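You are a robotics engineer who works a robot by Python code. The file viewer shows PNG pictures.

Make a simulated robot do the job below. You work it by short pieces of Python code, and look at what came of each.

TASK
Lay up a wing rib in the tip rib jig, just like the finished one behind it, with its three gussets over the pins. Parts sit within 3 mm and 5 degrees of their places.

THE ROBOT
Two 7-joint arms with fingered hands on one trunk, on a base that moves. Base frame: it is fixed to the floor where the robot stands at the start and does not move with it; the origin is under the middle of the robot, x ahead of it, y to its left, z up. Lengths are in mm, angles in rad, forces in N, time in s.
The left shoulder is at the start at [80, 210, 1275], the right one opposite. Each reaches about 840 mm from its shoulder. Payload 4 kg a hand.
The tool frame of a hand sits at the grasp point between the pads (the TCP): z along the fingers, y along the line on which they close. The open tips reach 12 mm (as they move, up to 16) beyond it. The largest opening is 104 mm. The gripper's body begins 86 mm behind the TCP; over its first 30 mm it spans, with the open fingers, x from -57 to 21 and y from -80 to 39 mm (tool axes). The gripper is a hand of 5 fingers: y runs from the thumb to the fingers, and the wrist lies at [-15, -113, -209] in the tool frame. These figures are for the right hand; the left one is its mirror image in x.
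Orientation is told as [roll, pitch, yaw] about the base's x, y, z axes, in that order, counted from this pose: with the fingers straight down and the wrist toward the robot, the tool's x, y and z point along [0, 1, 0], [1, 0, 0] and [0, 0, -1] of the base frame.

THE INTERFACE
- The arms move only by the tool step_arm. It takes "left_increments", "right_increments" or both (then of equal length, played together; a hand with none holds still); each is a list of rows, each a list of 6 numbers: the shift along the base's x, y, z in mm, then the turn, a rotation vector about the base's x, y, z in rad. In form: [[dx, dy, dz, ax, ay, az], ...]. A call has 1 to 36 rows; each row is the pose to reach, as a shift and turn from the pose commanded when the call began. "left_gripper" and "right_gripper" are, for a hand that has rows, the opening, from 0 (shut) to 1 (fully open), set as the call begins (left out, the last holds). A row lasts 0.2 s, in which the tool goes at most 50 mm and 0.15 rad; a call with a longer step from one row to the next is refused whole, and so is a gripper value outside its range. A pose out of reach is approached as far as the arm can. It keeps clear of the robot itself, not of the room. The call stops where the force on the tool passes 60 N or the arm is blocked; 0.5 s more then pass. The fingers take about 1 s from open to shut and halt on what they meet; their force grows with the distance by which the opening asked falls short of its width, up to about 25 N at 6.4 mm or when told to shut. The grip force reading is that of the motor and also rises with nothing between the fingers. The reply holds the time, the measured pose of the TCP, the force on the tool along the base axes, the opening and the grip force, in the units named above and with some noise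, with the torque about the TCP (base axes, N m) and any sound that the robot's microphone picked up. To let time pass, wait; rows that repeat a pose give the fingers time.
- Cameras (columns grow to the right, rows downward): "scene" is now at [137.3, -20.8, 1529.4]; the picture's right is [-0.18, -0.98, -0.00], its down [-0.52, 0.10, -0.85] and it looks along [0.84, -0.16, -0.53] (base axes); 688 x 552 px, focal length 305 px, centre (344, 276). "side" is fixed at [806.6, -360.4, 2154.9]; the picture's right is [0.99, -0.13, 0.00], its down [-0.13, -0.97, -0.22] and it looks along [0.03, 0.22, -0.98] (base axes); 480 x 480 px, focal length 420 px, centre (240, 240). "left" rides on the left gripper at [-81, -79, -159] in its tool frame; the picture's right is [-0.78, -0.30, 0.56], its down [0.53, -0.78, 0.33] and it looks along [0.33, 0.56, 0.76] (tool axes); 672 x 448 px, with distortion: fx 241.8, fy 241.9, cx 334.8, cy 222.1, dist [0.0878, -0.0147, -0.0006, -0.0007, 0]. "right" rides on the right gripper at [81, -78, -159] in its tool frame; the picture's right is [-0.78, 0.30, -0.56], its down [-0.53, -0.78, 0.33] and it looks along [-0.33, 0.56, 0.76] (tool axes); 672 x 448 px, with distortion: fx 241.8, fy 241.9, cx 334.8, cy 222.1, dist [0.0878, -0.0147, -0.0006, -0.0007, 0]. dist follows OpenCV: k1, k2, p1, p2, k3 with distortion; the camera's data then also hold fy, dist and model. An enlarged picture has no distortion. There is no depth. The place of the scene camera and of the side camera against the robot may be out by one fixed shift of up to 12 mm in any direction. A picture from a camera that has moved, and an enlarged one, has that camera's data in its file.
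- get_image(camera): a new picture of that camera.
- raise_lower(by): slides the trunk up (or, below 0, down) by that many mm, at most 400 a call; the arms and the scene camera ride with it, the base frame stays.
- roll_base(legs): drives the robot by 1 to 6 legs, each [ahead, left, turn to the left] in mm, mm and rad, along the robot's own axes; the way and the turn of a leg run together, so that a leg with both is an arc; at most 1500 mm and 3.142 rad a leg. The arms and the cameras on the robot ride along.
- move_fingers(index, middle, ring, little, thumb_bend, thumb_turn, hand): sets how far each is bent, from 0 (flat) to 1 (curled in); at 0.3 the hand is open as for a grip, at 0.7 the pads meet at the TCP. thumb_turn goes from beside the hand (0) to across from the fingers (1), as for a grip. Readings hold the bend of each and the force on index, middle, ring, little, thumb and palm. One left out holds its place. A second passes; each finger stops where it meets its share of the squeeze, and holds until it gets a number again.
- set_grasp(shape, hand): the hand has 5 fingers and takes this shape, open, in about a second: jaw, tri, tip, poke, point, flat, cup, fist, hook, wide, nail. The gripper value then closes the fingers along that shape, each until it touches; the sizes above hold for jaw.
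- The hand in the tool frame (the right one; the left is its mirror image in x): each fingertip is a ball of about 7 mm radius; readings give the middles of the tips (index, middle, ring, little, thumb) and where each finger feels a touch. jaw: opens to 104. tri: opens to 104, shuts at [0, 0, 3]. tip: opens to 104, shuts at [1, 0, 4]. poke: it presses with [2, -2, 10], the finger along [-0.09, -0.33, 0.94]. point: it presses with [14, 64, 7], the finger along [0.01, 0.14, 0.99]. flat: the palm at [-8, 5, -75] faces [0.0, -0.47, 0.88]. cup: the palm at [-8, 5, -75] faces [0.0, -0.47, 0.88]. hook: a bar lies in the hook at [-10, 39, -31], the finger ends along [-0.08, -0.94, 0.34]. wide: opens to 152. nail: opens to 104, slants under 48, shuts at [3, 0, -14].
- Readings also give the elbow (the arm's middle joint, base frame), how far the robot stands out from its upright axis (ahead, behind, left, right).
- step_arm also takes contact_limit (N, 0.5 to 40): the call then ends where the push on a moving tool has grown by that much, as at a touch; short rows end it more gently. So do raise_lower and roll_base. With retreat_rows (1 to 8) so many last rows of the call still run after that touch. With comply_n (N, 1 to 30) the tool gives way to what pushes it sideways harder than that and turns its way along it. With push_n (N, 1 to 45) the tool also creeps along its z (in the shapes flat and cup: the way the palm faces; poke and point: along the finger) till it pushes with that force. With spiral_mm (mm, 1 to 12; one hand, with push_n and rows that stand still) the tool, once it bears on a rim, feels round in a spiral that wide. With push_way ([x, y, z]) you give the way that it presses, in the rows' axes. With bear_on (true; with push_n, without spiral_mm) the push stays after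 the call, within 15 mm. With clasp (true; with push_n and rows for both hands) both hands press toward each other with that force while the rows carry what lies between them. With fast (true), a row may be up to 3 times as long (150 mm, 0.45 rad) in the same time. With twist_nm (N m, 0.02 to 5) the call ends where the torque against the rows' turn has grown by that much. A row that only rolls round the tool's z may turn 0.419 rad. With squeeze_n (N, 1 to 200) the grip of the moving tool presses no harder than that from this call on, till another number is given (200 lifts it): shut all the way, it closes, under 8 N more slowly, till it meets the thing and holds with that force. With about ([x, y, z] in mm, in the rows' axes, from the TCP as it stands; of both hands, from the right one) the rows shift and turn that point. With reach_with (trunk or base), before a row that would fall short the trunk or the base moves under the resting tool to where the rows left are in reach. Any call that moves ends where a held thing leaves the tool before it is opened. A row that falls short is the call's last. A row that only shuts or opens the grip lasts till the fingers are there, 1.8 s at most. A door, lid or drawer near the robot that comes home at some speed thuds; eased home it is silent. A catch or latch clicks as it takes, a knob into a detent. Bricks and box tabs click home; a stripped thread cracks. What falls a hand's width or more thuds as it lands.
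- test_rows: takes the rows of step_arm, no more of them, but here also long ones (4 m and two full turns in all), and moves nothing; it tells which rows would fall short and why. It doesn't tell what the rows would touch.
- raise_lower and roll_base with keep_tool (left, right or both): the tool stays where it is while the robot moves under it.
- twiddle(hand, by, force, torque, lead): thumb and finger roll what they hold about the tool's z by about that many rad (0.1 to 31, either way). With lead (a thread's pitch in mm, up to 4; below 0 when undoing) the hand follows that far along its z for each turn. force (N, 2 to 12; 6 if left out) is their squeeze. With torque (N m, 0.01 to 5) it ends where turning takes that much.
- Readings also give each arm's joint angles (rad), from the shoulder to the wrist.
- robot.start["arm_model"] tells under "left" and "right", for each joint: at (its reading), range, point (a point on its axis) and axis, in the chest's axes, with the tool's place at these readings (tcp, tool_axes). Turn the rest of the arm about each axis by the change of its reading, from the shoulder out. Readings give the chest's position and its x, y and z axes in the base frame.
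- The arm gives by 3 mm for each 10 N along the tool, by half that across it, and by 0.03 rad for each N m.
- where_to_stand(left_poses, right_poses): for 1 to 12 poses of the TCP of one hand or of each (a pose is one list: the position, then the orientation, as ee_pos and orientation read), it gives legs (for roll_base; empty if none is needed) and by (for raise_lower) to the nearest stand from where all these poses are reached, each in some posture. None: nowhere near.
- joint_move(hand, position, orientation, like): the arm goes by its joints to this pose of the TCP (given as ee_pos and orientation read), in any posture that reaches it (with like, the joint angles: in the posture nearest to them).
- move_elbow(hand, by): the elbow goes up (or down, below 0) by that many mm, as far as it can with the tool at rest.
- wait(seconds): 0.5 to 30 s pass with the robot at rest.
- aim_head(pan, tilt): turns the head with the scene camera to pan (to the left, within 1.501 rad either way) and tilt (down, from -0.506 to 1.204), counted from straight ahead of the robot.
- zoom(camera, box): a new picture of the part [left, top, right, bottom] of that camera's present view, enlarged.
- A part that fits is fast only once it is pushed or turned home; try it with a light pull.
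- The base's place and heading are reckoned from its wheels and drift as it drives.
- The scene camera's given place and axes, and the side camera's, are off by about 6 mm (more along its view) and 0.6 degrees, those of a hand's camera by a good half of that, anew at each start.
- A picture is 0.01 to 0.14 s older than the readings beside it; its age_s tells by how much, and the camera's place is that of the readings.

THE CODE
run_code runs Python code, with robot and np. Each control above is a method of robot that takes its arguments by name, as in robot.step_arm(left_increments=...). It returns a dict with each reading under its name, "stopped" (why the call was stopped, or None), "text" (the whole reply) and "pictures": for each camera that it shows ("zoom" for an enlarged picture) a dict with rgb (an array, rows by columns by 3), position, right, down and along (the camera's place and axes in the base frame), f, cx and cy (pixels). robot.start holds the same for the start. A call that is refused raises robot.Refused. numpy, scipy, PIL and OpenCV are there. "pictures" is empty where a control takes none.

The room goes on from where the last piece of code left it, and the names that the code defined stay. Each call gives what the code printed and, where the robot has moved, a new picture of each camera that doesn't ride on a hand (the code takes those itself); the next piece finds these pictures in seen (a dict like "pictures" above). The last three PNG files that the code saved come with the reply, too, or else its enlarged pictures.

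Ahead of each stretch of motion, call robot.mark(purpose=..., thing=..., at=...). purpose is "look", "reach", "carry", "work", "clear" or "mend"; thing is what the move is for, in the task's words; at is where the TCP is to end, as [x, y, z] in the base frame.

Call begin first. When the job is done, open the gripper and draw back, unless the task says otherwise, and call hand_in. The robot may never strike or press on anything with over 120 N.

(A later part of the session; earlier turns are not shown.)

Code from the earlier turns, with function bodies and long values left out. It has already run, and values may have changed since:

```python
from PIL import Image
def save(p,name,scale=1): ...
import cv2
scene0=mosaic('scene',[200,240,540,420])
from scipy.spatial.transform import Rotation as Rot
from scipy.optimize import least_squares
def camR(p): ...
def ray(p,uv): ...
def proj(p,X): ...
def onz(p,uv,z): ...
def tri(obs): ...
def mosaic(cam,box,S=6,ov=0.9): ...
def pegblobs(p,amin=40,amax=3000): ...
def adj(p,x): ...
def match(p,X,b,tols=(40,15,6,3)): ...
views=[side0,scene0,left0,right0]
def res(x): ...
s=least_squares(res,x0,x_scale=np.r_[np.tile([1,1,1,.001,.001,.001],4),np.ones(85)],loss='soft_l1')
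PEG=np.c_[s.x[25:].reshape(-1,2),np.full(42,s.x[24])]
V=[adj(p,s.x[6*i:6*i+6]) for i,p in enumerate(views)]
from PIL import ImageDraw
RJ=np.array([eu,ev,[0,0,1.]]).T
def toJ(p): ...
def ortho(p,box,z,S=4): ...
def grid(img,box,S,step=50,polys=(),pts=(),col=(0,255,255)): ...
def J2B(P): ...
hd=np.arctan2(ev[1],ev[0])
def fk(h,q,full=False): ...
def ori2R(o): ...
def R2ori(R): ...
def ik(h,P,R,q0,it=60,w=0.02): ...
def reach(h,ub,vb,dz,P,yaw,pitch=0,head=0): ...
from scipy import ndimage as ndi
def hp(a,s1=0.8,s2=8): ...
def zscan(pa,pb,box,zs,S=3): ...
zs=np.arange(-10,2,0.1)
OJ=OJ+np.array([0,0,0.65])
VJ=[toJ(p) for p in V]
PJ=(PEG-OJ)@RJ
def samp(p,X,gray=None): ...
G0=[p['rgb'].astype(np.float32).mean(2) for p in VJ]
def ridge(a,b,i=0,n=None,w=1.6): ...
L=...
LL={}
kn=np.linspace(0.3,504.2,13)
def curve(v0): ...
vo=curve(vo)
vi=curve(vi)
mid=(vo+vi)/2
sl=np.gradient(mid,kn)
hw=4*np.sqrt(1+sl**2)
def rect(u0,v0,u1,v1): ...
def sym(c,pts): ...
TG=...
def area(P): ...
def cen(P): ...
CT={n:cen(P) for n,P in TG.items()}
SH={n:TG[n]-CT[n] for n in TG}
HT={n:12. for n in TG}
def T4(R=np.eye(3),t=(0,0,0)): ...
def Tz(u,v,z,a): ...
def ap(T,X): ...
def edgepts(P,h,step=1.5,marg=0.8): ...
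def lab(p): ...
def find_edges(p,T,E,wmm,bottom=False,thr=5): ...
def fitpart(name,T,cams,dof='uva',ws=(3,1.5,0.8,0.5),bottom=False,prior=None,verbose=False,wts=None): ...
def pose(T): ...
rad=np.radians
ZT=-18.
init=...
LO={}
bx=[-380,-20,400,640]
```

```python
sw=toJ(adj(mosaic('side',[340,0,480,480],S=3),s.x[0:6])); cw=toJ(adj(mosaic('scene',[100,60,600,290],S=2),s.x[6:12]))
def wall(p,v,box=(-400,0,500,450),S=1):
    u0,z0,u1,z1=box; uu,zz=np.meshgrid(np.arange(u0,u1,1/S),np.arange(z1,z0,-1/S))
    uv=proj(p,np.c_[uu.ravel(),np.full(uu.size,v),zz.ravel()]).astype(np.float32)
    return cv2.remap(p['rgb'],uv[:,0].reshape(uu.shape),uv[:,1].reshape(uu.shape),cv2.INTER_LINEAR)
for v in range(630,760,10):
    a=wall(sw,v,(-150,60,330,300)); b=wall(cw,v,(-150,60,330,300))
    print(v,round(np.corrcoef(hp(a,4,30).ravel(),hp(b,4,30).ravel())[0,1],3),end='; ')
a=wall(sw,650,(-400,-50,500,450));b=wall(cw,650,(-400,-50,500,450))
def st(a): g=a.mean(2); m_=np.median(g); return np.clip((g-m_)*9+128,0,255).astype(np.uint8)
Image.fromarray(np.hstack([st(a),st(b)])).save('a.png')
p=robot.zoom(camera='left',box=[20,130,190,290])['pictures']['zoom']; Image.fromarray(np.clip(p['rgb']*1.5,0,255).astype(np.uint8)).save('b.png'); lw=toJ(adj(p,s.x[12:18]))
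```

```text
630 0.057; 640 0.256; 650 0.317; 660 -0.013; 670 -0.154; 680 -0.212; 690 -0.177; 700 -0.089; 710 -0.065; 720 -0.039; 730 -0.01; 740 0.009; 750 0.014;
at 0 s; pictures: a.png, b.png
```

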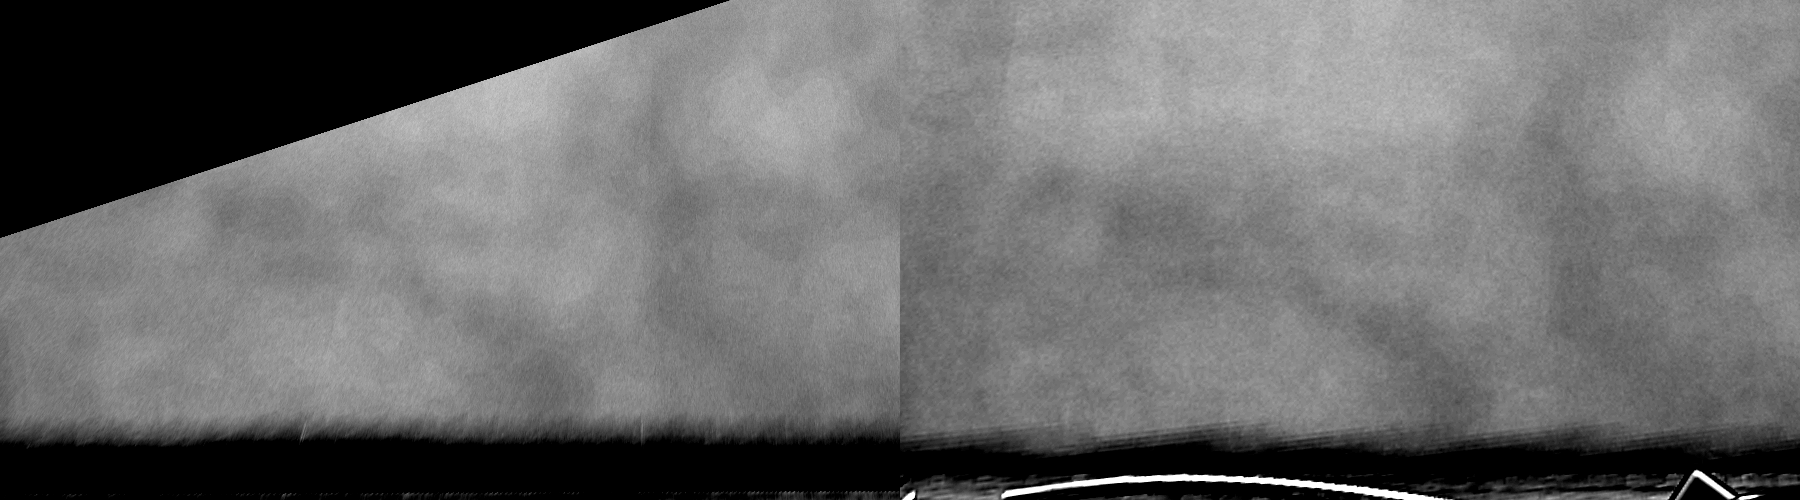

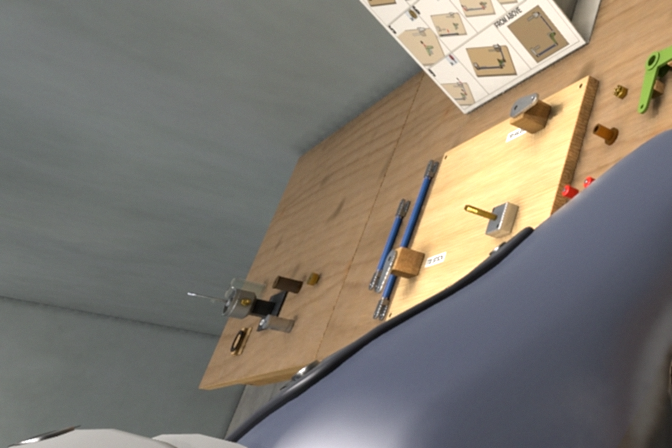

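```python
import time
jobs={'LCp':('left',(37,221),0),'LCd':('left',(252,3),0),'U1p':('left',(-296,34),1.6),'U1d':('left',(139,58),-90),'U2p':('left',(-273,453),52),'U2d':('left',(339,48),-90),
'D1p+':('left',(-342,513),92),'D1p-':('left',(-342,513),-88),'D1d':('left',(68,43),-28),'D2p':('left',(-50,436),1),'D2d':('left',(239,49),23),'D3p+':('left',(-202,88),83),'D3p-':('left',(-202,88),-97),'D3d':('left',(420,48),-28),'UCp':('left',(-6,606),-6),'UCd':('left',(253,108),-6),
'U3p':('right',(300,381),101),'U3d':('right',(500,26),90),'Np':('right',(341,540),8),'Nd':('right',(-20,34),15),'Np90':('right',(341,540),70),'Nd90':('right',(-30,24),77),'G1p':('right',(644,79),0),'G1d':('right',(139,19),0),'G2d':('right',(139,97),182),'G3d':('right',(337,78),169),'G2d-':('left',(139,97),-178),'D2pr':('right',(-50,436),1),'D2dr':('right',(239,49),23)}
t0=time.time()
def rj(ub,vb,dz,names):
    out=[]
    for n in names:
        h,P,y=jobs[n]; r=reach(h,ub,vb,dz,(*P,0),rad(y)); out.append('%s:%s'%(n,('%.2f/e%.1f'%(r[3],r[0][3])) if r[1]<1 else 'X%d'%r[1]))
    print((ub,vb,dz),' '.join(out))
for st_ in [(100,-150,100),(100,-150,-100),(200,-150,100),(200,-150,-100),(100,-250,0),(200,-250,0)]:
    rj(*st_,list(jobs))
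print(time.time()-t0)
```

```text
(100, -150, 100) LCp:0.86/e1.7 LCd:0.34/e1.3 U1p:0.64/e1.8 U1d:0.80/e1.8 U2p:0.78/e0.8 U2d:1.13/e1.3 D1p+:X52 D1p-:X187 D1d:0.54/e1.9 D2p:1.07/e1.1 D2d:0.22/e1.2 D3p+:0.63/e1.9 D3p-:X4 D3d:0.64/e0.7 UCp:X42 UCd:0.61/e1.3 U3p:0.40/e0.4 U3d:X6 Np:0.34/e0.4 Nd:0.76/e1.5 Np90:X79 Nd90:0.90/e1.7 G1p:0.50/e1.3 G1d:0.47/e1.9 G2d:0.11/e1.3 G3d:0.39/e1.6 G2d-:0.34/e1.2 D2pr:0.09/e0.1 D2dr:0.23/e2.0
(100, -150, -100) LCp:0.28/e2.2 LCd:X27 U1p:0.29/e2.3 U1d:0.22/e2.3 U2p:0.92/e1.3 U2d:0.55/e1.7 D1p+:0.16/e0.2 D1p-:X270 D1d:0.04/e2.5 D2p:0.81/e1.5 D2d:X26 D3p+:0.09/e2.5 D3p-:X1 D3d:0.35/e1.2 UCp:0.37/e0.4 UCd:0.14/e1.7 U3p:0.43/e1.0 U3d:X35 Np:0.92/e1.0 Nd:0.16/e2.0 Np90:X21 Nd90:0.44/e2.1 G1p:0.04/e1.7 G1d:0.16/e2.4 G2d:0.21/e1.8 G3d:0.38/e2.0 G2d-:0.38/e1.6 D2pr:0.72/e0.8 D2dr:X68
(200, -150, 100) LCp:0.76/e1.8 LCd:0.66/e1.6 U1p:0.73/e1.5 U1d:0.67/e1.9 U2p:0.59/e0.6 U2d:0.99/e1.6 D1p+:X94 D1p-:X424 D1d:0.23/e2.0 D2p:1.06/e1.1 D2d:0.24/e1.5 D3p+:0.69/e1.9 D3p-:X17 D3d:0.71/e1.2 UCp:X68 UCd:0.76/e1.6 U3p:0.50/e0.5 U3d:0.03/e1.7 Np:0.36/e0.4 Nd:0.55/e1.2 Np90:X157 Nd90:1.14/e1.4 G1p:0.62/e1.6 G1d:0.58/e1.6 G2d:X7 G3d:0.49/e1.6 G2d-:0.18/e1.4 D2pr:X57 D2dr:0.41/e1.9
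(200, -150, -100) LCp:0.25/e2.3 LCd:X59 U1p:0.17/e1.9 U1d:0.14/e2.4 U2p:0.98/e1.1 U2d:0.39/e2.0 D1p+:X24 D1p-:X362 D1d:X68 D2p:0.74/e1.5 D2d:X67 D3p+:0.16/e2.4 D3p-:X4 D3d:0.24/e1.7 UCp:0.43/e0.5 UCd:0.07/e2.1 U3p:0.52/e1.1 U3d:X12 Np:0.94/e1.0 Nd:0.19/e1.6 Np90:0.09/e0.1 Nd90:0.71/e1.8 G1p:X9 G1d:0.16/e2.1 G2d:X5 G3d:0.44/e2.0 G2d-:0.40/e1.8 D2pr:0.01/e0.0 D2dr:0.04/e2.5
(100, -250, 0) LCp:0.72/e1.7 LCd:0.28/e1.6 U1p:0.55/e2.0 U1d:0.48/e1.8 U2p:0.35/e0.4 U2d:0.82/e1.3 D1p+:X107 D1p-:X321 D1d:0.41/e2.2 D2p:0.80/e0.8 D2d:0.25/e1.4 D3p+:0.48/e2.0 D3p-:0.08/e1.6 D3d:0.72/e0.9 UCp:X236 UCd:0.54/e1.5 U3p:X78 U3d:0.08/e1.5 Np:X94 Nd:0.48/e1.7 Np90:X188 Nd90:0.79/e1.8 G1p:0.47/e1.5 G1d:0.43/e2.1 G2d:0.10/e1.2 G3d:0.34/e1.5 G2d-:0.27/e1.0 D2pr:X39 D2dr:0.32/e2.2
(200, -250, 0) LCp:0.75/e1.8 LCd:0.33/e1.9 U1p:0.33/e1.7 U1d:0.28/e1.9 U2p:X38 U2d:0.66/e1.6 D1p+:X148 D1p-:X422 D1d:0.32/e2.2 D2p:0.80/e0.8 D2d:0.16/e1.7 D3p+:0.63/e1.9 D3p-:0.17/e1.3 D3d:0.64/e1.4 UCp:X149 UCd:0.56/e1.8 U3p:X146 U3d:0.11/e1.8 Np:X84 Nd:0.47/e1.4 Np90:X116 Nd90:1.01/e1.5 G1p:0.47/e1.8 G1d:0.34/e1.9 G2d:X8 G3d:0.38/e1.5 G2d-:0.30/e1.3 D2pr:X107 D2dr:0.42/e2.2
19.03230118751526
at 0 s; pictures: none, as the robot has not moved
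```

```python
S0=robot.start
def emu_pose(stand,P,yaw,pitch=0):
    ub,vb,dz,head=stand
    c,s_=np.cos(head),np.sin(head)
    d=np.array([P[1]-vb,-(P[0]-ub)]); d=np.array([c*d[0]+s_*d[1],-s_*d[0]+c*d[1]])
    return np.array([d[0]+2.2,d[1]+.7,P[2]+OJ[2]-dz]),yaw-head
def emu(stand,h,seq):
    p0=np.array(S0[h+'_ee_pos']); rows=[]; last=0
    for P,y in seq:
        p,yy=emu_pose(stand,P,rad(y))
        rows.append([*map(float,p-p0),0,0,float(yy)])
    return robot.test_rows(**{h+'_increments':rows})
r=emu((100,-150,100,0),'left',[((37,221,80),0),((37,221,0),0),((37,221,60),0),((252,3,60),0),((252,3,10),0)]); print(r)
r=emu((100,-250,50,0),'left',[((37,221,80),0),((37,221,0),0),((37,221,60),0),((252,3,60),0),((252,3,10),0)]); print(r)
```

```text
{'stopped': None, 'text': 'every row is in reach\nleft fingertips at the last pose, as now bent (base frame): [[212.0, -156.0, 789.0], [213.0, -139.0, 788.0], [214.0, -122.0, 792.0], [211.0, -107.0, 811.0], [95.0, -150.0, 790.0]]', 'every row is in reach': '', 'left fingertips at the last pose, as now bent (base frame)': [[212.0, -156.0, 789.0], [213.0, -139.0, 788.0], [214.0, -122.0, 792.0], [211.0, -107.0, 811.0], [95.0, -150.0, 790.0]], 'pictures': {}}
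{'stopped': None, 'text': 'every row is in reach\nleft fingertips at the last pose, as now bent (base frame): [[312.0, -156.0, 839.0], [313.0, -139.0, 838.0], [314.0, -122.0, 842.0], [311.0, -107.0, 861.0], [195.0, -150.0, 840.0]]', 'every row is in reach': '', 'left fingertips at the last pose, as now bent (base frame)': [[312.0, -156.0, 839.0], [313.0, -139.0, 838.0], [314.0, -122.0, 842.0], [311.0, -107.0, 861.0], [195.0, -150.0, 840.0]], 'pictures': {}}
at 0 s; pictures: scene, side
```

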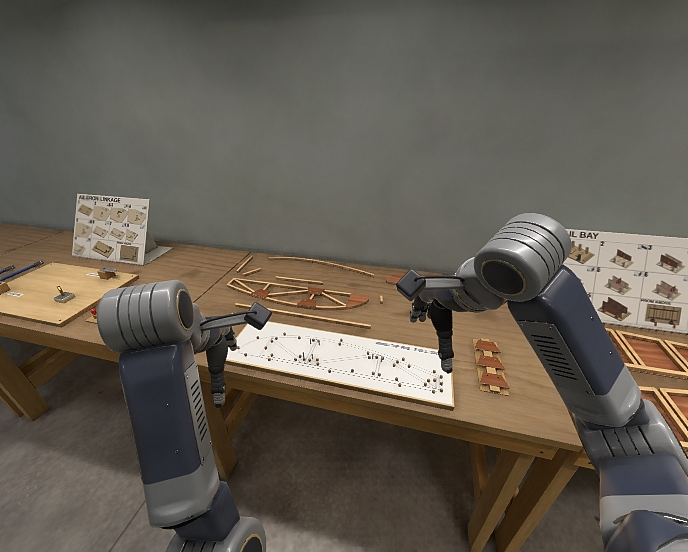

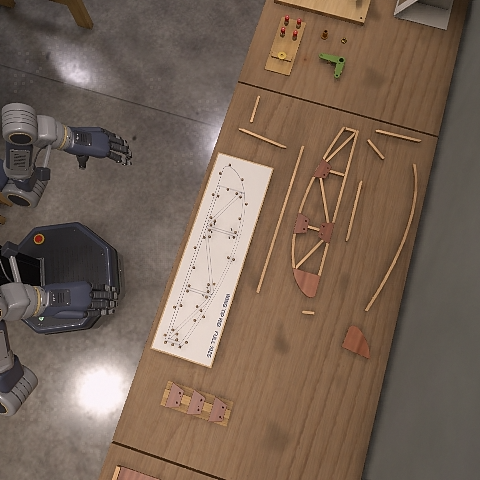

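```python
def pp(a,ya,b,yb): return [((*a,70),ya),((*a,-10),ya),((*a,70),ya),((*b,70),yb),((*b,8),yb)]
SEQ={'LC':('left',pp((37,221),0,(252,3),0)),'U1':('left',pp((-296,34),2,(139,58),-90)),'U2':('left',pp((-273,453),52,(339,48),-90)),
'D1':('left',pp((-342,513),92,(68,43),-28)),'D2':('left',pp((-50,436),1,(239,49),23)),'D3':('left',pp((-202,88),83,(420,48),-28)),'D3-':('left',pp((-202,88),-97,(420,48),-28)),
'UC':('left',pp((20,603),-8,(279,104),-8)),'U3l':('left',pp((300,381),-79,(500,26),-90)),'U3r':('right',pp((300,381),101,(500,26),90)),'U3r-':('right',pp((300,381),-79,(500,26),-90)),
'N':('right',pp((341,540),8,(-20,34),15)),'N70':('right',pp((341,540),70,(-30,24),77)),'G1':('right',pp((644,79),0,(139,19),0)),'G2':('right',pp((644,144),0,(139,97),179)),'G3':('right',pp((644,209),0,(337,78),169)),
'G2s':('right',pp((644,144),-90,(139,97),92)),'G3s':('right',pp((644,209),-90,(337,78),79))}
def chk(stand,names):
    print(stand)
    for n in names:
        h,sq=SEQ[n]; t=emu(stand,h,sq)['text']; print('  ',n,t.split('\n'+h+' fingertips')[0][:330].replace('\n',' | '))
chk((110,-160,80,0),list(SEQ))
```

```text
(110, -160, 80, 0)
   LC every row is in reach
   U1 every row is in reach
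   U2 every row is in reach
   D1 left hand would fall short: row 1, 2, 3 (row 1: joint 4 at its end (1 is at the shoulder); short by 27.0 mm and 0.087 rad; another posture of the arm reaches the last pose; with reach_with the robot looks for a place from which the rows are in reach)
   D2 every row is in reach
   D3 every row is in reach
   D3- left hand would fall short: row 1, 2, 3, 4, 5 (row 1: joint 6, 7 at its end (1 is at the shoulder); short by 87.0 mm and 0.349 rad; another posture of the arm reaches the last pose; with reach_with the robot looks for a place from which the rows are in reach)
   UC left hand would fall short: row 1, 2, 3 (row 1: joint 4 at its end (1 is at the shoulder); short by 14.0 mm and 0.0 rad; another posture of the arm reaches the last pose; with reach_with the robot looks for a place from which the rows are in reach)
   U3l every row is in reach
   U3r every row is in reach
   U3r- every row is in reach
   N right hand would fall short: row 4, 5 (row 4: the arm would meet the other arm; short by 154.0 mm and 0.035 rad; another posture of the arm reaches the last pose; with reach_with the robot looks for a place from which the rows are in reach)
   N70 right hand would fall short: row 1, 2, 3, 4, 5 (row 1: joint 4 at its end (1 is at the shoulder); short by 39.0 mm and 0.122 rad; another posture of the arm reaches the last pose; with reach_with the robot looks for a place from which the rows are in reach)
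   G1 right hand would fall short: row 4, 5 (row 4: joint 2 at its end (1 is at the shoulder); short by 171.0 mm and 0.0 rad; another posture of the arm reaches the last pose; with reach_with the robot looks for a place from which the rows are in reach)
   G2 right hand would fall short: row 4 (row 4: joint 1, 6 at its end (1 is at the shoulder); short by 299.0 mm and 1.833 rad; another posture of the arm reaches the last pose; with reach_with the robot looks for a place from which the rows are in reach)
   G3 every row is in reach
   G2s every row is in reach
   G3s every row is in reach
at 0 s; pictures: scene, side
```

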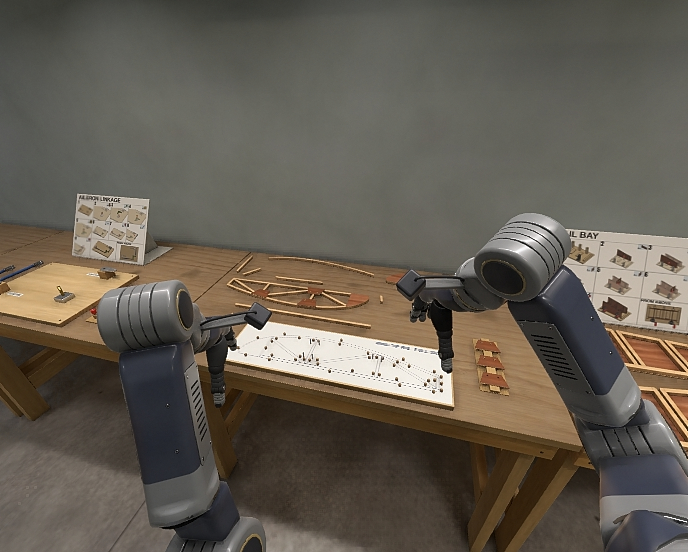

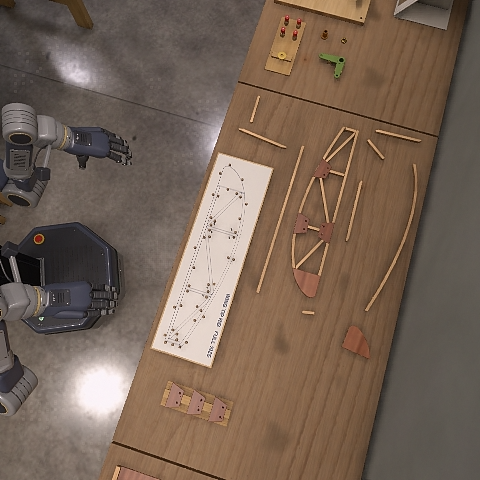

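```python
def fl(x): return [float(a) for a in x]
tgt=J2B((110,-160,0))[:2]-np.array([2.2,.7]); th=hd
Vm=np.array([[np.sin(th),-(1-np.cos(th))],[1-np.cos(th),np.sin(th)]])/th
leg=np.linalg.solve(Vm,tgt); print(tgt,leg,th)
robot.mark(purpose='reach',thing='tail upright of the wing rib',at=fl(J2B((300,381,-6))))
r=robot.raise_lower(by=80); print(r['stopped'])
r=robot.roll_base(legs=[[float(leg[0]),float(leg[1]),float(th)]]); print(r['text'])
r=robot.aim_head(pan=-0.1,tilt=1.1); ST=r
```

```text
[592.12  69.04] [567.69 196.93] -0.4356838987926378
None
time_s: 5.8
left_ee_pos: [1092.0, -49.2, 1208.9]
left_orientation: [0.002, 0.004, -0.439]
left_wrist_force: [0.1, 0.1, -0.3]
left_ft_torque: [0.0, 0.03, 0.01]
left_opening: 103.7
left_grasp_force: 0.0
left_shape: jaw
left_bend: [0.3, 0.3, 0.3, 0.3, 0.3, 0.97]
left_finger forces: [0.1, 0.0, 0.0, 0.0, 0.1, 0.0]
left_fingertips: [[-5.5, 57.4, 3.2], [11.0, 58.6, 4.2], [27.2, 60.0, 0.4], [43.6, 56.3, -18.8], [0.4, -59.1, 2.6]]
left_joint angles: [-0.522, 0.871, 0.3, 1.852, -0.419, -2.005, -0.065]
left_elbow: [869.2, 46.4, 1147.1]
right_ee_pos: [905.1, -340.0, 1260.7]
right_orientation: [0.0, 0.004, -0.438]
right_wrist_force: [0.0, -0.3, -0.3]
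right_ft_torque: [0.01, -0.01, 0.0]
right_opening: 103.6
right_grasp_force: 0.0
right_shape: jaw
right_bend: [0.3, 0.3, 0.3, 0.3, 0.3, 0.97]
right_finger forces: [0.0, 0.0, 0.0, 0.1, 0.0, 0.0]
right_fingertips: [[5.6, 58.5, 2.8], [-10.4, 58.8, 3.6], [-29.1, 58.6, 0.0], [-42.6, 57.0, -18.8], [0.0, -58.2, 2.3]]
right_joint angles: [0.799, 1.208, -0.716, 1.993, 0.92, -2.016, 0.609]
right_elbow: [649.9, -417.1, 1236.9]
trunk travel left (down, up): [-730.0, 110.0]
robot x, y, heading: [588.2, 72.8, -0.436]
stands out: [583.0, 270.0, 297.0, 493.0]
chest position: [591.2, 68.1, 1355.3]
chest axes: [[0.9052, -0.4251, -0.0032], [0.4251, 0.9052, 0.0007], [0.0026, -0.002, 1.0]]
head pan, tilt: [-0.185, 0.55]
at 7 s; pictures: scene, side
```

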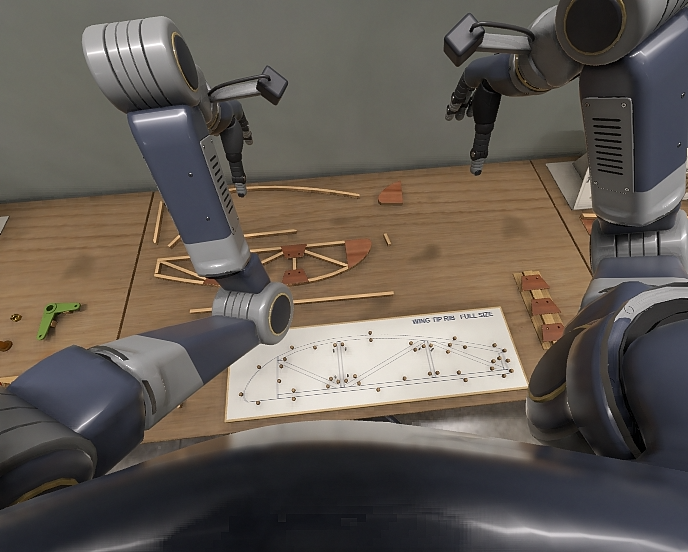

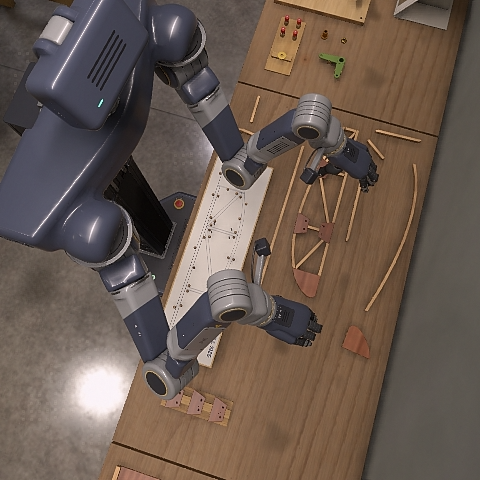

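```python
XC={'side':s.x[0:6].copy(),'scene':s.x[6:12].copy(),'left':s.x[12:18].copy(),'right':s.x[18:24].copy()}
TBJ0=T4(RJ,OJ); TBJ=TBJ0.copy()
def camT(p): return T4(camR(p).T,p['position'])
def withT(p,T):
    q=dict(p); q['position']=T[:3,3].copy(); q['right'],q['down'],q['along']=T[:3,:3].T; return q
inv=np.linalg.inv
# mount corrections in camera frame
MC={c:inv(camT(views[i]))@camT(V[i]) for i,c in enumerate(['side','scene','left','right'])}
SIDE_T=camT(VJ[0])
def shot(cam,box,S=6):
    p=mosaic(cam,box,S); p['cam']=cam; p['Traw']=camT(p)
    return withT(p,SIDE_T if cam=='side' else inv(TBJ)@p['Traw']@MC[cam])
def pnp(p,idx,uv,X=None,w=1e-3):
    X=PJ if X is None else X
    so=least_squares(lambda x:np.r_[(proj(adj(p,x*[1,1,1,.002,.002,.002]),X[idx])-uv).ravel(),x*w],np.zeros(6),loss='cauchy',f_scale=0.5)
    q=adj(p,so.x*[1,1,1,.002,.002,.002]); return q,np.linalg.norm(proj(q,X[idx])-uv,axis=1)
sc1=shot('scene',[225,300,535,420])
b=pegblobs(sc1); print(len(b),np.percentile(b[:,2],[10,50,90]))
idx,uv=match(sc1,PJ,b); q,e=pnp(sc1,idx,uv); print(len(idx),e.mean(),pose(camT(sc1)),pose(camT(q)))
Tn=sc1['Traw']@MC['scene']@inv(camT(q)); print(pose(TBJ),pose(Tn))
for c in('left','right'): save(robot.get_image(camera=c)['pictures'][c],c+'.png',1.3)
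```

```text
46 [390.  446.5 524.5]
42 0.12022125074271986 [ 130.52  -77.24  696.48 -152.56    0.45   -6.15] [ 139.18  -84.48  692.03 -152.4     0.53   -5.86]
[ 785.8   101.94  880.35    0.      0.   -114.96] [ 794.29  106.2   884.4    -0.17   -0.07 -115.25]
at 7 s; pictures: left.png, right.png
```

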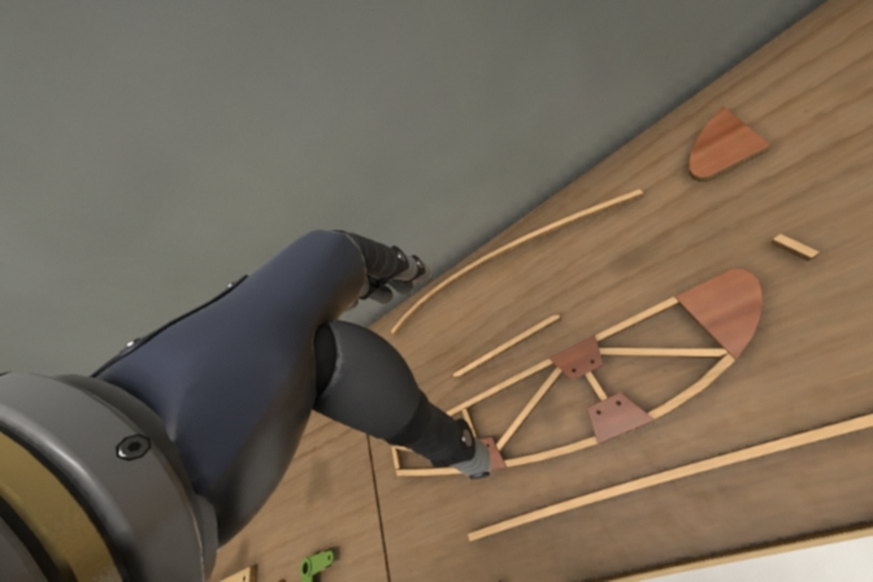

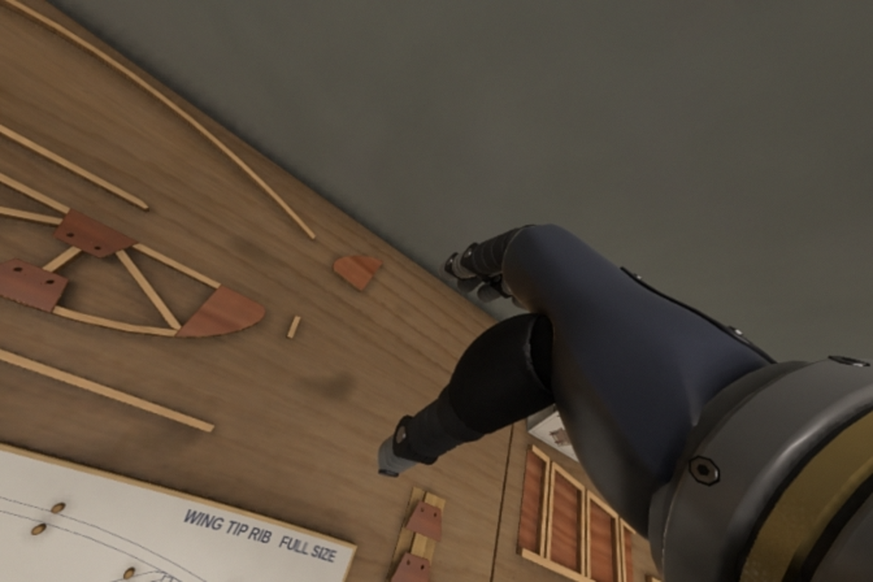

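```python
def offset(P,offs):
    n=len(P); Ls=[]
    for i in range(n):
        t=P[(i+1)%n]-P[i]; t/=np.linalg.norm(t); nn=np.array([t[1],-t[0]]); Ls.append((nn,nn@P[i]+offs[i]))
    return np.array([np.linalg.solve(np.array([Ls[i-1][0],Ls[i][0]]),[Ls[i-1][1],Ls[i][1]]) for i in range(n)])
for n in('U1','U2','U3'): SH[n]=offset(SH[n],[-.18,0,-.18,0])
SH['LC']=offset(SH['LC'],[0,-.25,0,-.25])
for n in('D1','D2','D3'): SH[n]=offset(SH[n],[-.15,-.15,0,-.15,-.15,0]) if n!='D2' else offset(SH[n],[-.2,-.15,0,-.2,-.15,0])
SH['N']=offset(SH['N'],[-.1]*11)
# gusset: origin in the middle of the plate, holes on +y side
SH['G']=np.array([(-36,-20),(36,-20),(23,20),(-23,20)],float); HT['G']=3.0
for i,v in enumerate((79.2,144.2,209.2)):
    SH['G%d'%(i+1)]=SH['G']; HT['G%d'%(i+1)]=3.0
    LO['G%d'%(i+1)]=fitpart('G',Tz(644.3,v,-7.1,0),[VJ[0],VJ[1]],dof='uvza',ws=(1.5,.8,.5),verbose=True); print(pose(LO['G%d'%(i+1)]))
for n in init:
    T=fitpart(n,LO[n],[VJ[0],VJ[1],toJ(V[3])],dof='uvza',ws=(1,.6,.5)); print(n,pose(T))
FR={}
Tf=Tz(182.6,388.5,-18,rad(180.35))
for n in TG:
    FR[n]=fitpart(n,Tf@Tz(*CT[n],0,0),[VJ[0]],ws=(2,1,.6,.5),prior=[.05,.05,.05]); print(n,pose(inv(Tf)@FR[n])[[0,1,5]]-[*CT[n],0])
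def loc_edges(p,items,ws=(12,8,5,3,1.5,.8,.5),pegs=None,pri=(3e-3,3e-3)):
    Es=[]
    for n,T in items:
        E=edgepts(SH[n],HT[n],step=2.5); E[:,:3]=ap(T,E[:,:3]); E[:,3:6]=E[:,3:6]@T[:3,:3].T; E[:,6:9]=E[:,6:9]@T[:3,:3].T; Es.append(E)
    E=np.vstack(Es); lab(p)
    E=E[((E[:,:3]-p['position'])@camR(p)[2])>30]
    x=np.zeros(6); sc6=np.array([1,1,1,.002,.002,.002])
    for w in ws:
        q=adj(p,x*sc6); pt,n2,ok,sc=find_edges(q,np.eye(4),E,w)
        def rs(x):
            qq=adj(p,x*sc6); r=[((proj(qq,E[ok,:3])-pt[ok])*n2[ok]).sum(1)/sc,x[:3]*pri[0],x[3:]*pri[1]]
            if pegs is not None: r.append(((proj(qq,PJ[pegs[0]])-pegs[1])/sc*4).ravel())
            return np.concatenate(r)
        so=least_squares(rs,x,loss='cauchy',f_scale=max(.12,w/4)); x=so.x
    return adj(p,x*sc6),ok.sum(),np.median(np.abs(so.fun[:ok.sum()]))
def overlay(p,items,name,crop=None,scale=1,pts=()):
    im=Image.fromarray(p['rgb']); 
    if crop is None: crop=(0,0,im.width,im.height)
    im=im.crop(crop); im=im.resize((int(im.width*scale),int(im.height*scale)),Image.LANCZOS); d=ImageDraw.Draw(im)
    f=lambda X:(proj(p,X)+.5-crop[:2])*scale-.5
    for n,T in items:
        X=ap(T,np.c_[SH[n],np.full(len(SH[n]),HT[n])])
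        if ((X-p['position'])@camR(p)[2]).min()<10: continue
        uv=f(X); d.line([tuple(a) for a in uv]+[tuple(uv[0])],fill=(0,255,255))
    if len(pts):
        for x,y in f(pts): d.line([x-4,y,x+4,y],fill=(255,0,0)); d.line([x,y-4,x,y+4],fill=(255,0,0))
    im.save(name)
TBJ=Tz(*Tn[:3,3],rad(pose(Tn)[5])); TBJ[2,3]=881.5
items=list(LO.items())+list(FR.items())
l1=shot('left',[290,70,672,448],4); r1=shot('right',[0,60,380,448],4)
for p,nm in((l1,'a.png'),(r1,'b.png')):
    q,n,e=loc_edges(p,items); print(n,e,pose(camT(p)),pose(camT(q))); print('  TBJ',pose(p['Traw']@MC[p['cam']]@inv(camT(q)))); overlay(q,items,nm,scale=.6); p['loc']=camT(q)
```

```text
134 mad 0.14 {0: -0.53, 1: -0.28, 2: 0.01, 3: -0.1}
   134 mad 0.13 {0: 0.12, 1: 0.11, 2: 0.13, 3: 0.16}
[644.37  78.98  -7.03   0.     0.     0.06]
   134 mad 0.16 {0: -0.55, 1: -0.28, 2: -0.08, 3: -0.08}
   133 mad 0.14 {0: 0.14, 1: 0.16, 2: 0.13, 3: 0.05}
[644.41 143.92  -7.     0.     0.    -0.02]
   134 mad 0.24 {0: -0.09, 1: -0.75, 2: -0.76, 3: 0.01}
   133 mad 0.15 {0: 0.16, 1: 0.12, 2: 0.05, 3: 0.17}
[644.69 209.57  -7.6    0.     0.     0.08]
LC [ 36.9  221.04 -18.42   0.     0.    -0.48]
UC [ -6.49 592.94 -18.27   0.     0.    -0.45]
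U1 [-297.48   33.93  -20.14    0.      0.    -88.4 ]
U2 [-273.5   453.53  -18.42    0.      0.    -37.58]
U3 [300.51 381.57 -18.14   0.     0.    11.34]
D1 [-342.37  512.97  -18.77    0.      0.    -59.67]
D2 [-50.47 435.94 -18.45   0.     0.   -22.05]
D3 [-202.36   88.21  -18.17    0.      0.    -69.05]
N [341.31 540.2  -18.63   0.     0.    -6.59]
LC [-0.47  1.31  0.01]
UC [ 0.06  1.01 -0.05]
U1 [-0.21  0.   -0.09]
U2 [-0.52  0.66 -0.1 ]
U3 [-1.1   1.44  0.03]
D1 [-0.25  1.3  -0.03]
D2 [-0.44  1.22 -0.06]
D3 [-0.54  0.98 -0.03]
N [-0.35  1.22 -0.15]
1158 0.24122173063101013 [  95.67  260.95  487.19 -156.7    34.27  -20.93] [  99.33  288.78  490.48 -160.28   33.61  -22.94]
  TBJ [ 792.43  106.3   862.9     3.     -0.5  -115.26]
1369 0.16792665308443427 [ 275.04  211.78  539.45 -156.45  -33.56   21.03] [ 274.69  208.37  539.16 -156.32  -33.58   21.12]
  TBJ [ 797.2   104.84  882.05   -0.1    -0.02 -115.41]
at 7 s; pictures: a.png, b.png
```

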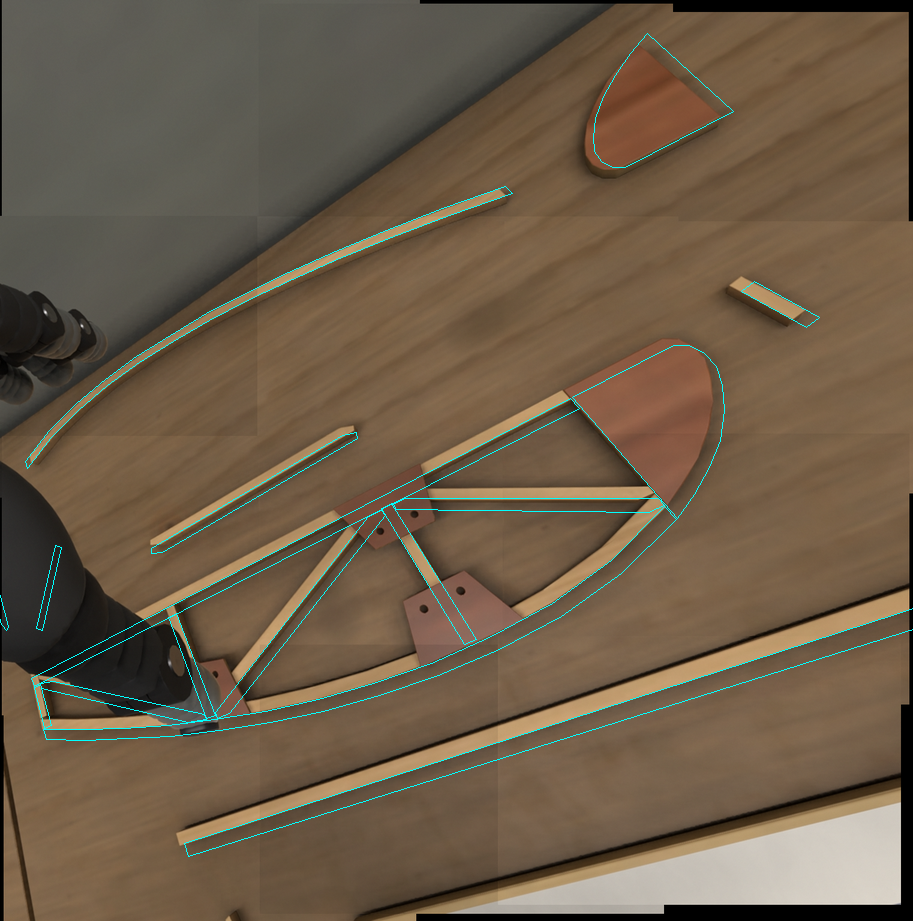

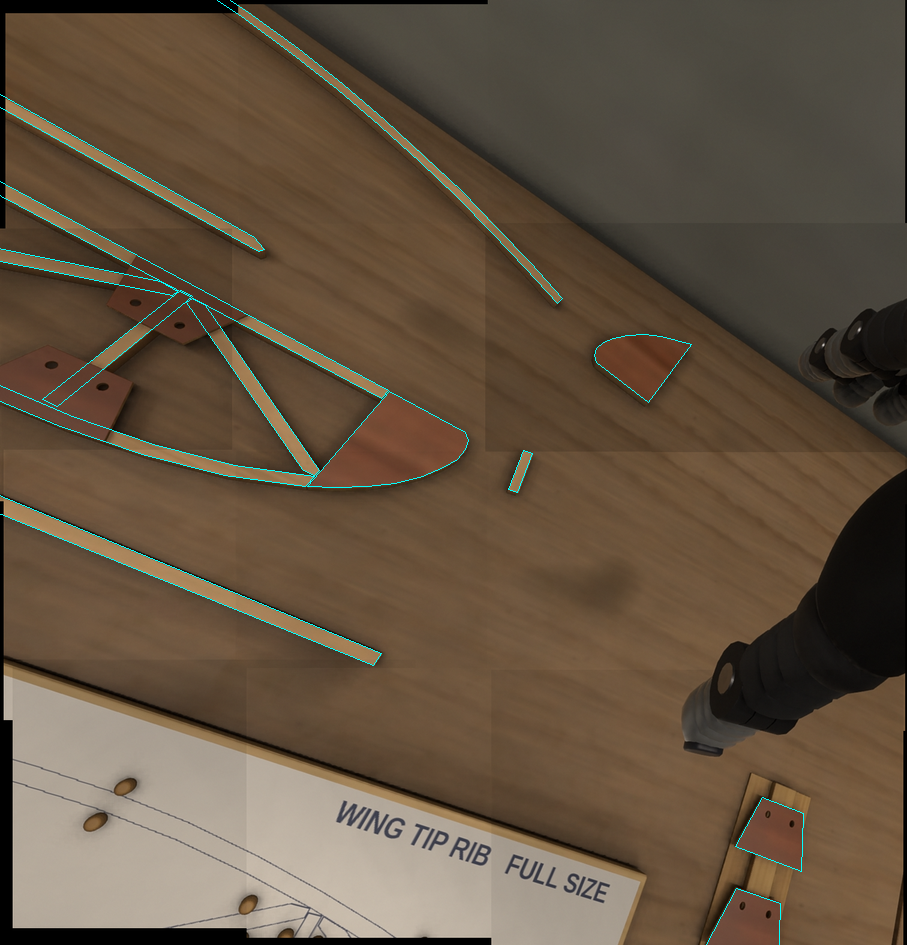

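```python
def find_edges(p,T,E,wmm,bottom=False,thr=5):
    X=ap(T,E[:,:3]); tt=E[:,3:6]@T[:3,:3].T; nn=E[:,6:9]@T[:3,:3].T
    a=proj(p,X); t2=proj(p,X+tt)-a; t2/=np.linalg.norm(t2,axis=1)[:,None]; n2=np.c_[t2[:,1],-t2[:,0]]
    out=proj(p,X+nn)-a if not bottom else a-proj(p,X+T[:3,2]); n2*=np.sign((n2*out).sum(1))[:,None]
    sc=p['f']/np.median(np.linalg.norm(X-p['position'],axis=1)); w=max(2.0,wmm*sc)
    ds=np.arange(-w-3,w+3.01,0.25); Q=np.clip(a[:,None]+ds[None,:,None]*n2[:,None],-1e4,1e4)
    f=lab(p); H,W=f.shape[:2]
    C=cv2.remap(f,Q[...,0].astype(np.float32),Q[...,1].astype(np.float32),cv2.INTER_CUBIC)
    dC=C[:,4:]-C[:,:-4]; g=np.linalg.norm(dC,axis=2); dd=ds[2:-2]
    ins=np.roll(C,10,1)[:,2:-2]; ous=np.roll(C,-10,1)[:,2:-2]
    wood=((ins[...,0]-ins[...,2])/(ins.mean(2)+10)>0.25)&(ins.mean(2)>(20 if bottom else 45))
    if not bottom:
        ft=lambda c:(c[...,0]-c[...,2])+.7*(c[...,0]-c[...,1])
        wood&=(ft(ins)-ft(ous)>6)&(np.abs(ous[...,0]-ous[...,2])+0.25*ous.mean(2)>19)
    else: wood&=(ous.mean(2)>ins.mean(2)+15)&(ous[...,2]>ins[...,2]+30)
    pk=(g>=np.roll(g,1,1))&(g>=np.roll(g,-1,1))
    s_=g*np.exp(-.5*(dd/w)**2)*(np.abs(dd)<=w)*wood*pk
    j=s_.argmax(1); r=np.arange(len(j)); ok=(s_[r,j]>thr)&(Q[...,0].min(1)>1)&(Q[...,0].max(1)<W-2)&(Q[...,1].min(1)>1)&(Q[...,1].max(1)<H-2)
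    jj=np.clip(j[:,None]+np.arange(-4,5),0,len(dd)-1); gw=np.clip(g[r[:,None],jj]-.6*g[r,j][:,None],0,None)
    d=(gw*dd[jj]).sum(1)/(gw.sum(1)+1e-9)
    return a+d[:,None]*n2,n2,ok,sc
for n in('G1','G2','G3'): LO[n]=Tz(644.4,{'G1':79.1,'G2':144.1,'G3':209.1}[n],-7.1,0)
items=list(LO.items())+list(FR.items())
TBJ=Tz(797,105,881.5,rad(-115.4))
for p,nm in((l1,'a.png'),(r1,'b.png')):
    p0=withT(p,inv(TBJ)@p['Traw']@MC[p['cam']])
    q,n,e=loc_edges(p0,items,ws=(8,5,3,1.5,.8,.5)); print(n,e,pose(camT(p0)),pose(camT(q))); print('  TBJ',pose(p['Traw']@MC[p['cam']]@inv(camT(q)))); p['loc']=camT(q)
    if nm=='a.png': overlay(q,items,nm,scale=.5)
```

```text
2095 0.11412141425088616 [  95.08  258.23  487.19 -156.7    34.27  -20.78] [  94.06  255.18  488.07 -156.77   34.13  -20.93]
  TBJ [ 800.17  102.87  880.33    0.11    0.11 -115.29]
1331 0.1163828806027813 [ 274.57  209.52  539.45 -156.45  -33.56   21.18] [ 275.07  208.74  539.36 -156.35  -33.53   21.15]
  TBJ [ 797.25  104.86  881.51   -0.06   -0.06 -115.42]
at 7 s; pictures: a.png
```

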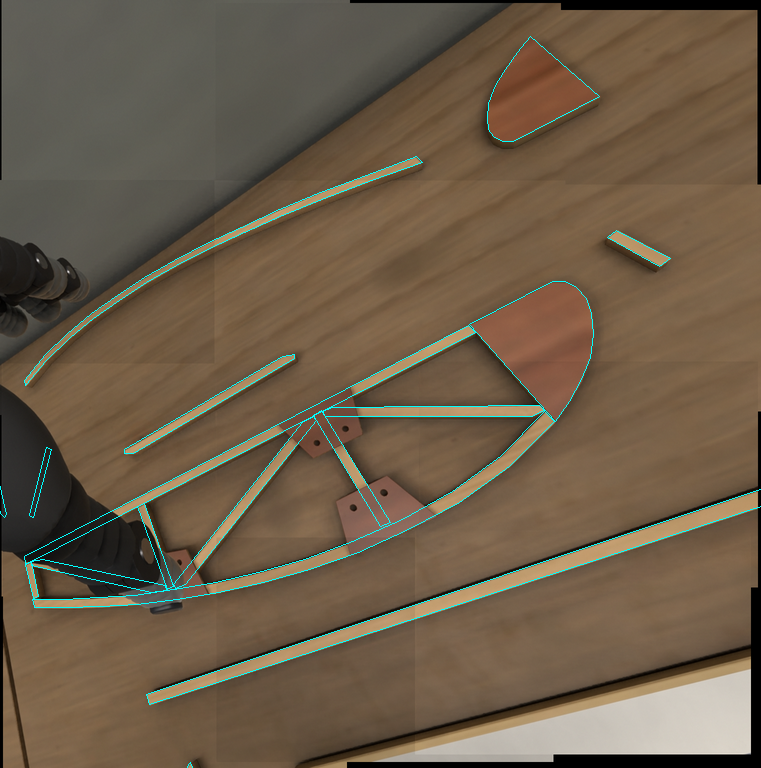

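```python
TBJ=Tz(798.5,104,881,rad(-115.35))
RD=np.diag([-1.,1,-1])
def TJ(u,v,z,yaw,lean=0,roll=0):
    return T4(Rot.from_euler('z',rad(yaw)).as_matrix()@Rot.from_euler('xy',[rad(lean),rad(roll)]).as_matrix()@RD,(u,v,z))
def jpose(T):
    e=Rot.from_matrix(T[:3,:3]@RD).as_euler('xyz'); return np.r_[T[:3,3],np.degrees(e)]
def toolB(h,r=None):
    r=r or ST; return T4(ori2R(r[h+'_orientation']),r[h+'_ee_pos'])
def toolJ(h): return inv(TBJ)@toolB(h)
def upd(r):
    global ST
    ST={**ST,**r}; return r
def mkrows(T0,Ws,vmax=45,wmax=0.135,blend=40,ease=1.3,nmin=1):
    # T0, Ws: base-frame poses; rounded corners, eased ends
    Ts=[T0]+list(Ws); P=[np.zeros(6)]; 
    for a,b in zip(Ts[:-1],Ts[1:]):
        P.append(np.r_[b[:3,3]-T0[:3,3],0,0,0])
    rv=[np.zeros(3)]
    for b in Ts[1:]:
        v=Rot.from_matrix(b[:3,:3]@T0[:3,:3].T).as_rotvec(); n=np.linalg.norm(v)
        if n>1e-6:
            alt=v*(1-2*np.pi/n)
            if np.linalg.norm(alt-rv[-1])<np.linalg.norm(v-rv[-1]): v=alt
        rv.append(v)
    P=np.array(P); P[:,3:]=rv
    met=lambda d:np.maximum(np.linalg.norm(d[...,:3],axis=-1)/vmax,np.linalg.norm(d[...,3:],axis=-1)/wmax)
    pts=[P[0]]
    for i in range(1,len(P)-1):
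        a,b,c=P[i-1],P[i],P[i+1]; la,lc=met(b-a)*vmax,met(c-b)*vmax
        p1=b+(a-b)*min(.5,blend/max(la,1e-6)); p2=b+(c-b)*min(.5,blend/max(lc,1e-6))
        pts+=[(1-t)**2*p1+2*t*(1-t)*b+t*t*p2 for t in np.linspace(0,1,12)]
    pts.append(P[-1]); pts=np.array(pts)
    S=np.r_[0,np.cumsum(met(np.diff(pts,axis=0)))+1e-9*np.arange(1,len(pts))]; Lt=S[-1]
    N=max(nmin,int(np.ceil(Lt+ease)) if Lt>0.3 else 1)
    tt=np.linspace(0,N,N*20+1); ta=min(ease,N/2)+1e-6; vv=np.minimum(1,np.minimum(tt,N-tt)/ta); cs=np.r_[0,np.cumsum((vv[1:]+vv[:-1])/2)]; ss=(cs/cs[-1]*Lt)[20::20]
    return np.array([np.interp(ss,S,pts[:,j]) for j in range(6)]).T
def brief(h,r=None):
    r=r or ST
    print(h,'t=%.1f'%r['time_s'],'stop:',r.get('stopped'),'J',jpose(inv(TBJ)@toolB(h,r)),'F',np.array(r[h+'_wrist_force'])@TBJ[:3,:3],'open',r[h+'_opening'],'gf',r[h+'_grasp_force'],'ff',r[h+'_finger forces'],'chestz',r['chest position'][2])
def rowsJ(h,Ws,**k): return mkrows(toolB(h),[TBJ@W for W in Ws],**k)
def test(h,Ws,**k):
    t=robot.test_rows(**{h+'_increments':rowsJ(h,Ws,**k).tolist()})['text']; return t.split('\n'+h+' fingertips')[0]
def go(h,Ws,grip=None,opts={},hold=0,**k):
    rows=rowsJ(h,Ws,**k).tolist(); rows+=[rows[-1]]*hold
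    a={h+'_increments':rows,**opts}
    if grip is not None: a[h+'_gripper']=float(grip)
    r=upd(robot.step_arm(**a)); brief(h); return r
def mark(purpose,thing,T): robot.mark(purpose=purpose,thing=thing,at=fl((TBJ@T)[:3,3]))
print(jpose(toolJ('right')),jpose(toolJ('left')))
gU3=ap(LO['U3'],[0,-10.7,0]); print(gU3)
mark('reach','tail upright',TJ(*gU3[:2],-11,101.4))
r=upd(robot.set_grasp(shape='tip',hand='right')); print(r['right_fingertips'],r['right_bend'],r['right_opening'])
print(test('right',[TJ(*gU3[:2],35,101.4)]))
```

```text
[356.62 285.7  380.5   -0.23   0.11   0.31] [ 13.17 329.79 329.    -0.17   0.11   0.14]
[302.31 371.12 -18.  ]
[[0.1, 58.3, 3.3], [-9.1, -2.6, -45.9], [-25.5, -7.5, -51.3], [-37.6, -9.1, -56.6], [0.0, -58.2, 2.3]] [0.31, 0.92, 0.93, 0.93, 0.3, 0.97] 103.6
every row is in reach
at 8 s; pictures: scene, side
```

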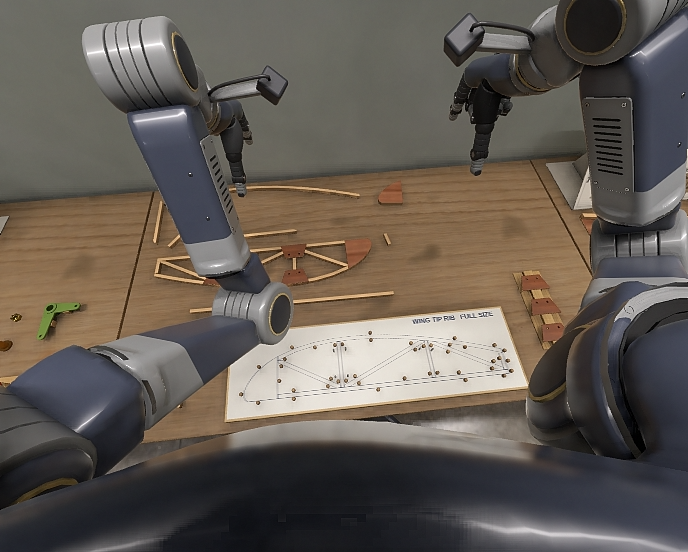

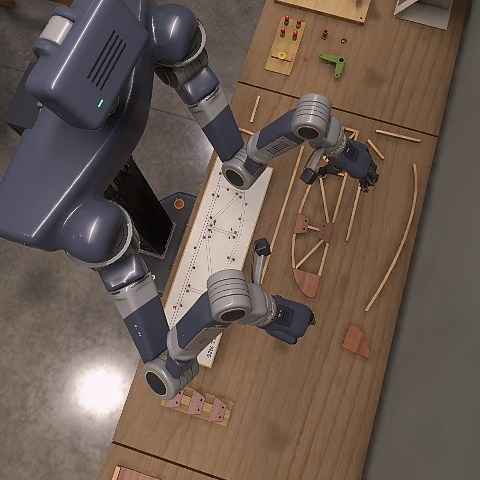

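```python
CAL={'left':[(l1['Traw'],l1['loc'],.5)],'right':[(r1['Traw'],r1['loc'],.5)]}
r=go('right',[TJ(*gU3[:2],28,101.4)],grip=0.22)
print(r['right_fingertips'],r['right_joint angles'],r['right_elbow'])
save(robot.get_image(camera='right')['pictures']['right'],'a.png',1.5)
p=shot('right',[60,60,480,400],4)
q,n,e=loc_edges(p,items,ws=(6,4,3,1.5,.8,.5)); print(n,e,pose(camT(p)),pose(camT(q)))
tips=ap(toolJ('right'),ST['right_fingertips'])
overlay(q,items,'b.png',scale=.7,pts=tips[[0,4]])
print('tool by camera',jpose(camT(q)@inv(MC['right'])@inv(p['Traw'])@toolB('right')))
```

```text
right t=12.2 stop: None J [302.25 368.93  27.1    0.17   0.17 101.32] F [ 0.4  -0.14 -0.4 ] open 22.5 gf 0.1 ff [0.0, 0.0, 0.1, 0.0, 0.0, 0.1] chestz 1356.7
[[-1.1, 17.8, 3.2], [-8.9, -3.9, -46.9], [-24.9, -6.8, -54.6], [-36.6, -8.1, -62.4], [0.1, -19.3, 3.1]] [0.463, 0.951, -1.045, 0.628, 1.459, -1.45, -1.796] [703.9, -352.0, 1174.2]
1593 0.06515045088292047 [ 394.28  305.81  185.35 -156.06  -33.63  122.14] [ 392.56  306.78  185.87 -155.9   -33.68  122.07]
tool by camera [300.14 369.77  27.8    0.31   0.18 101.34]
at 12 s; pictures: scene, side, a.png, b.png
```

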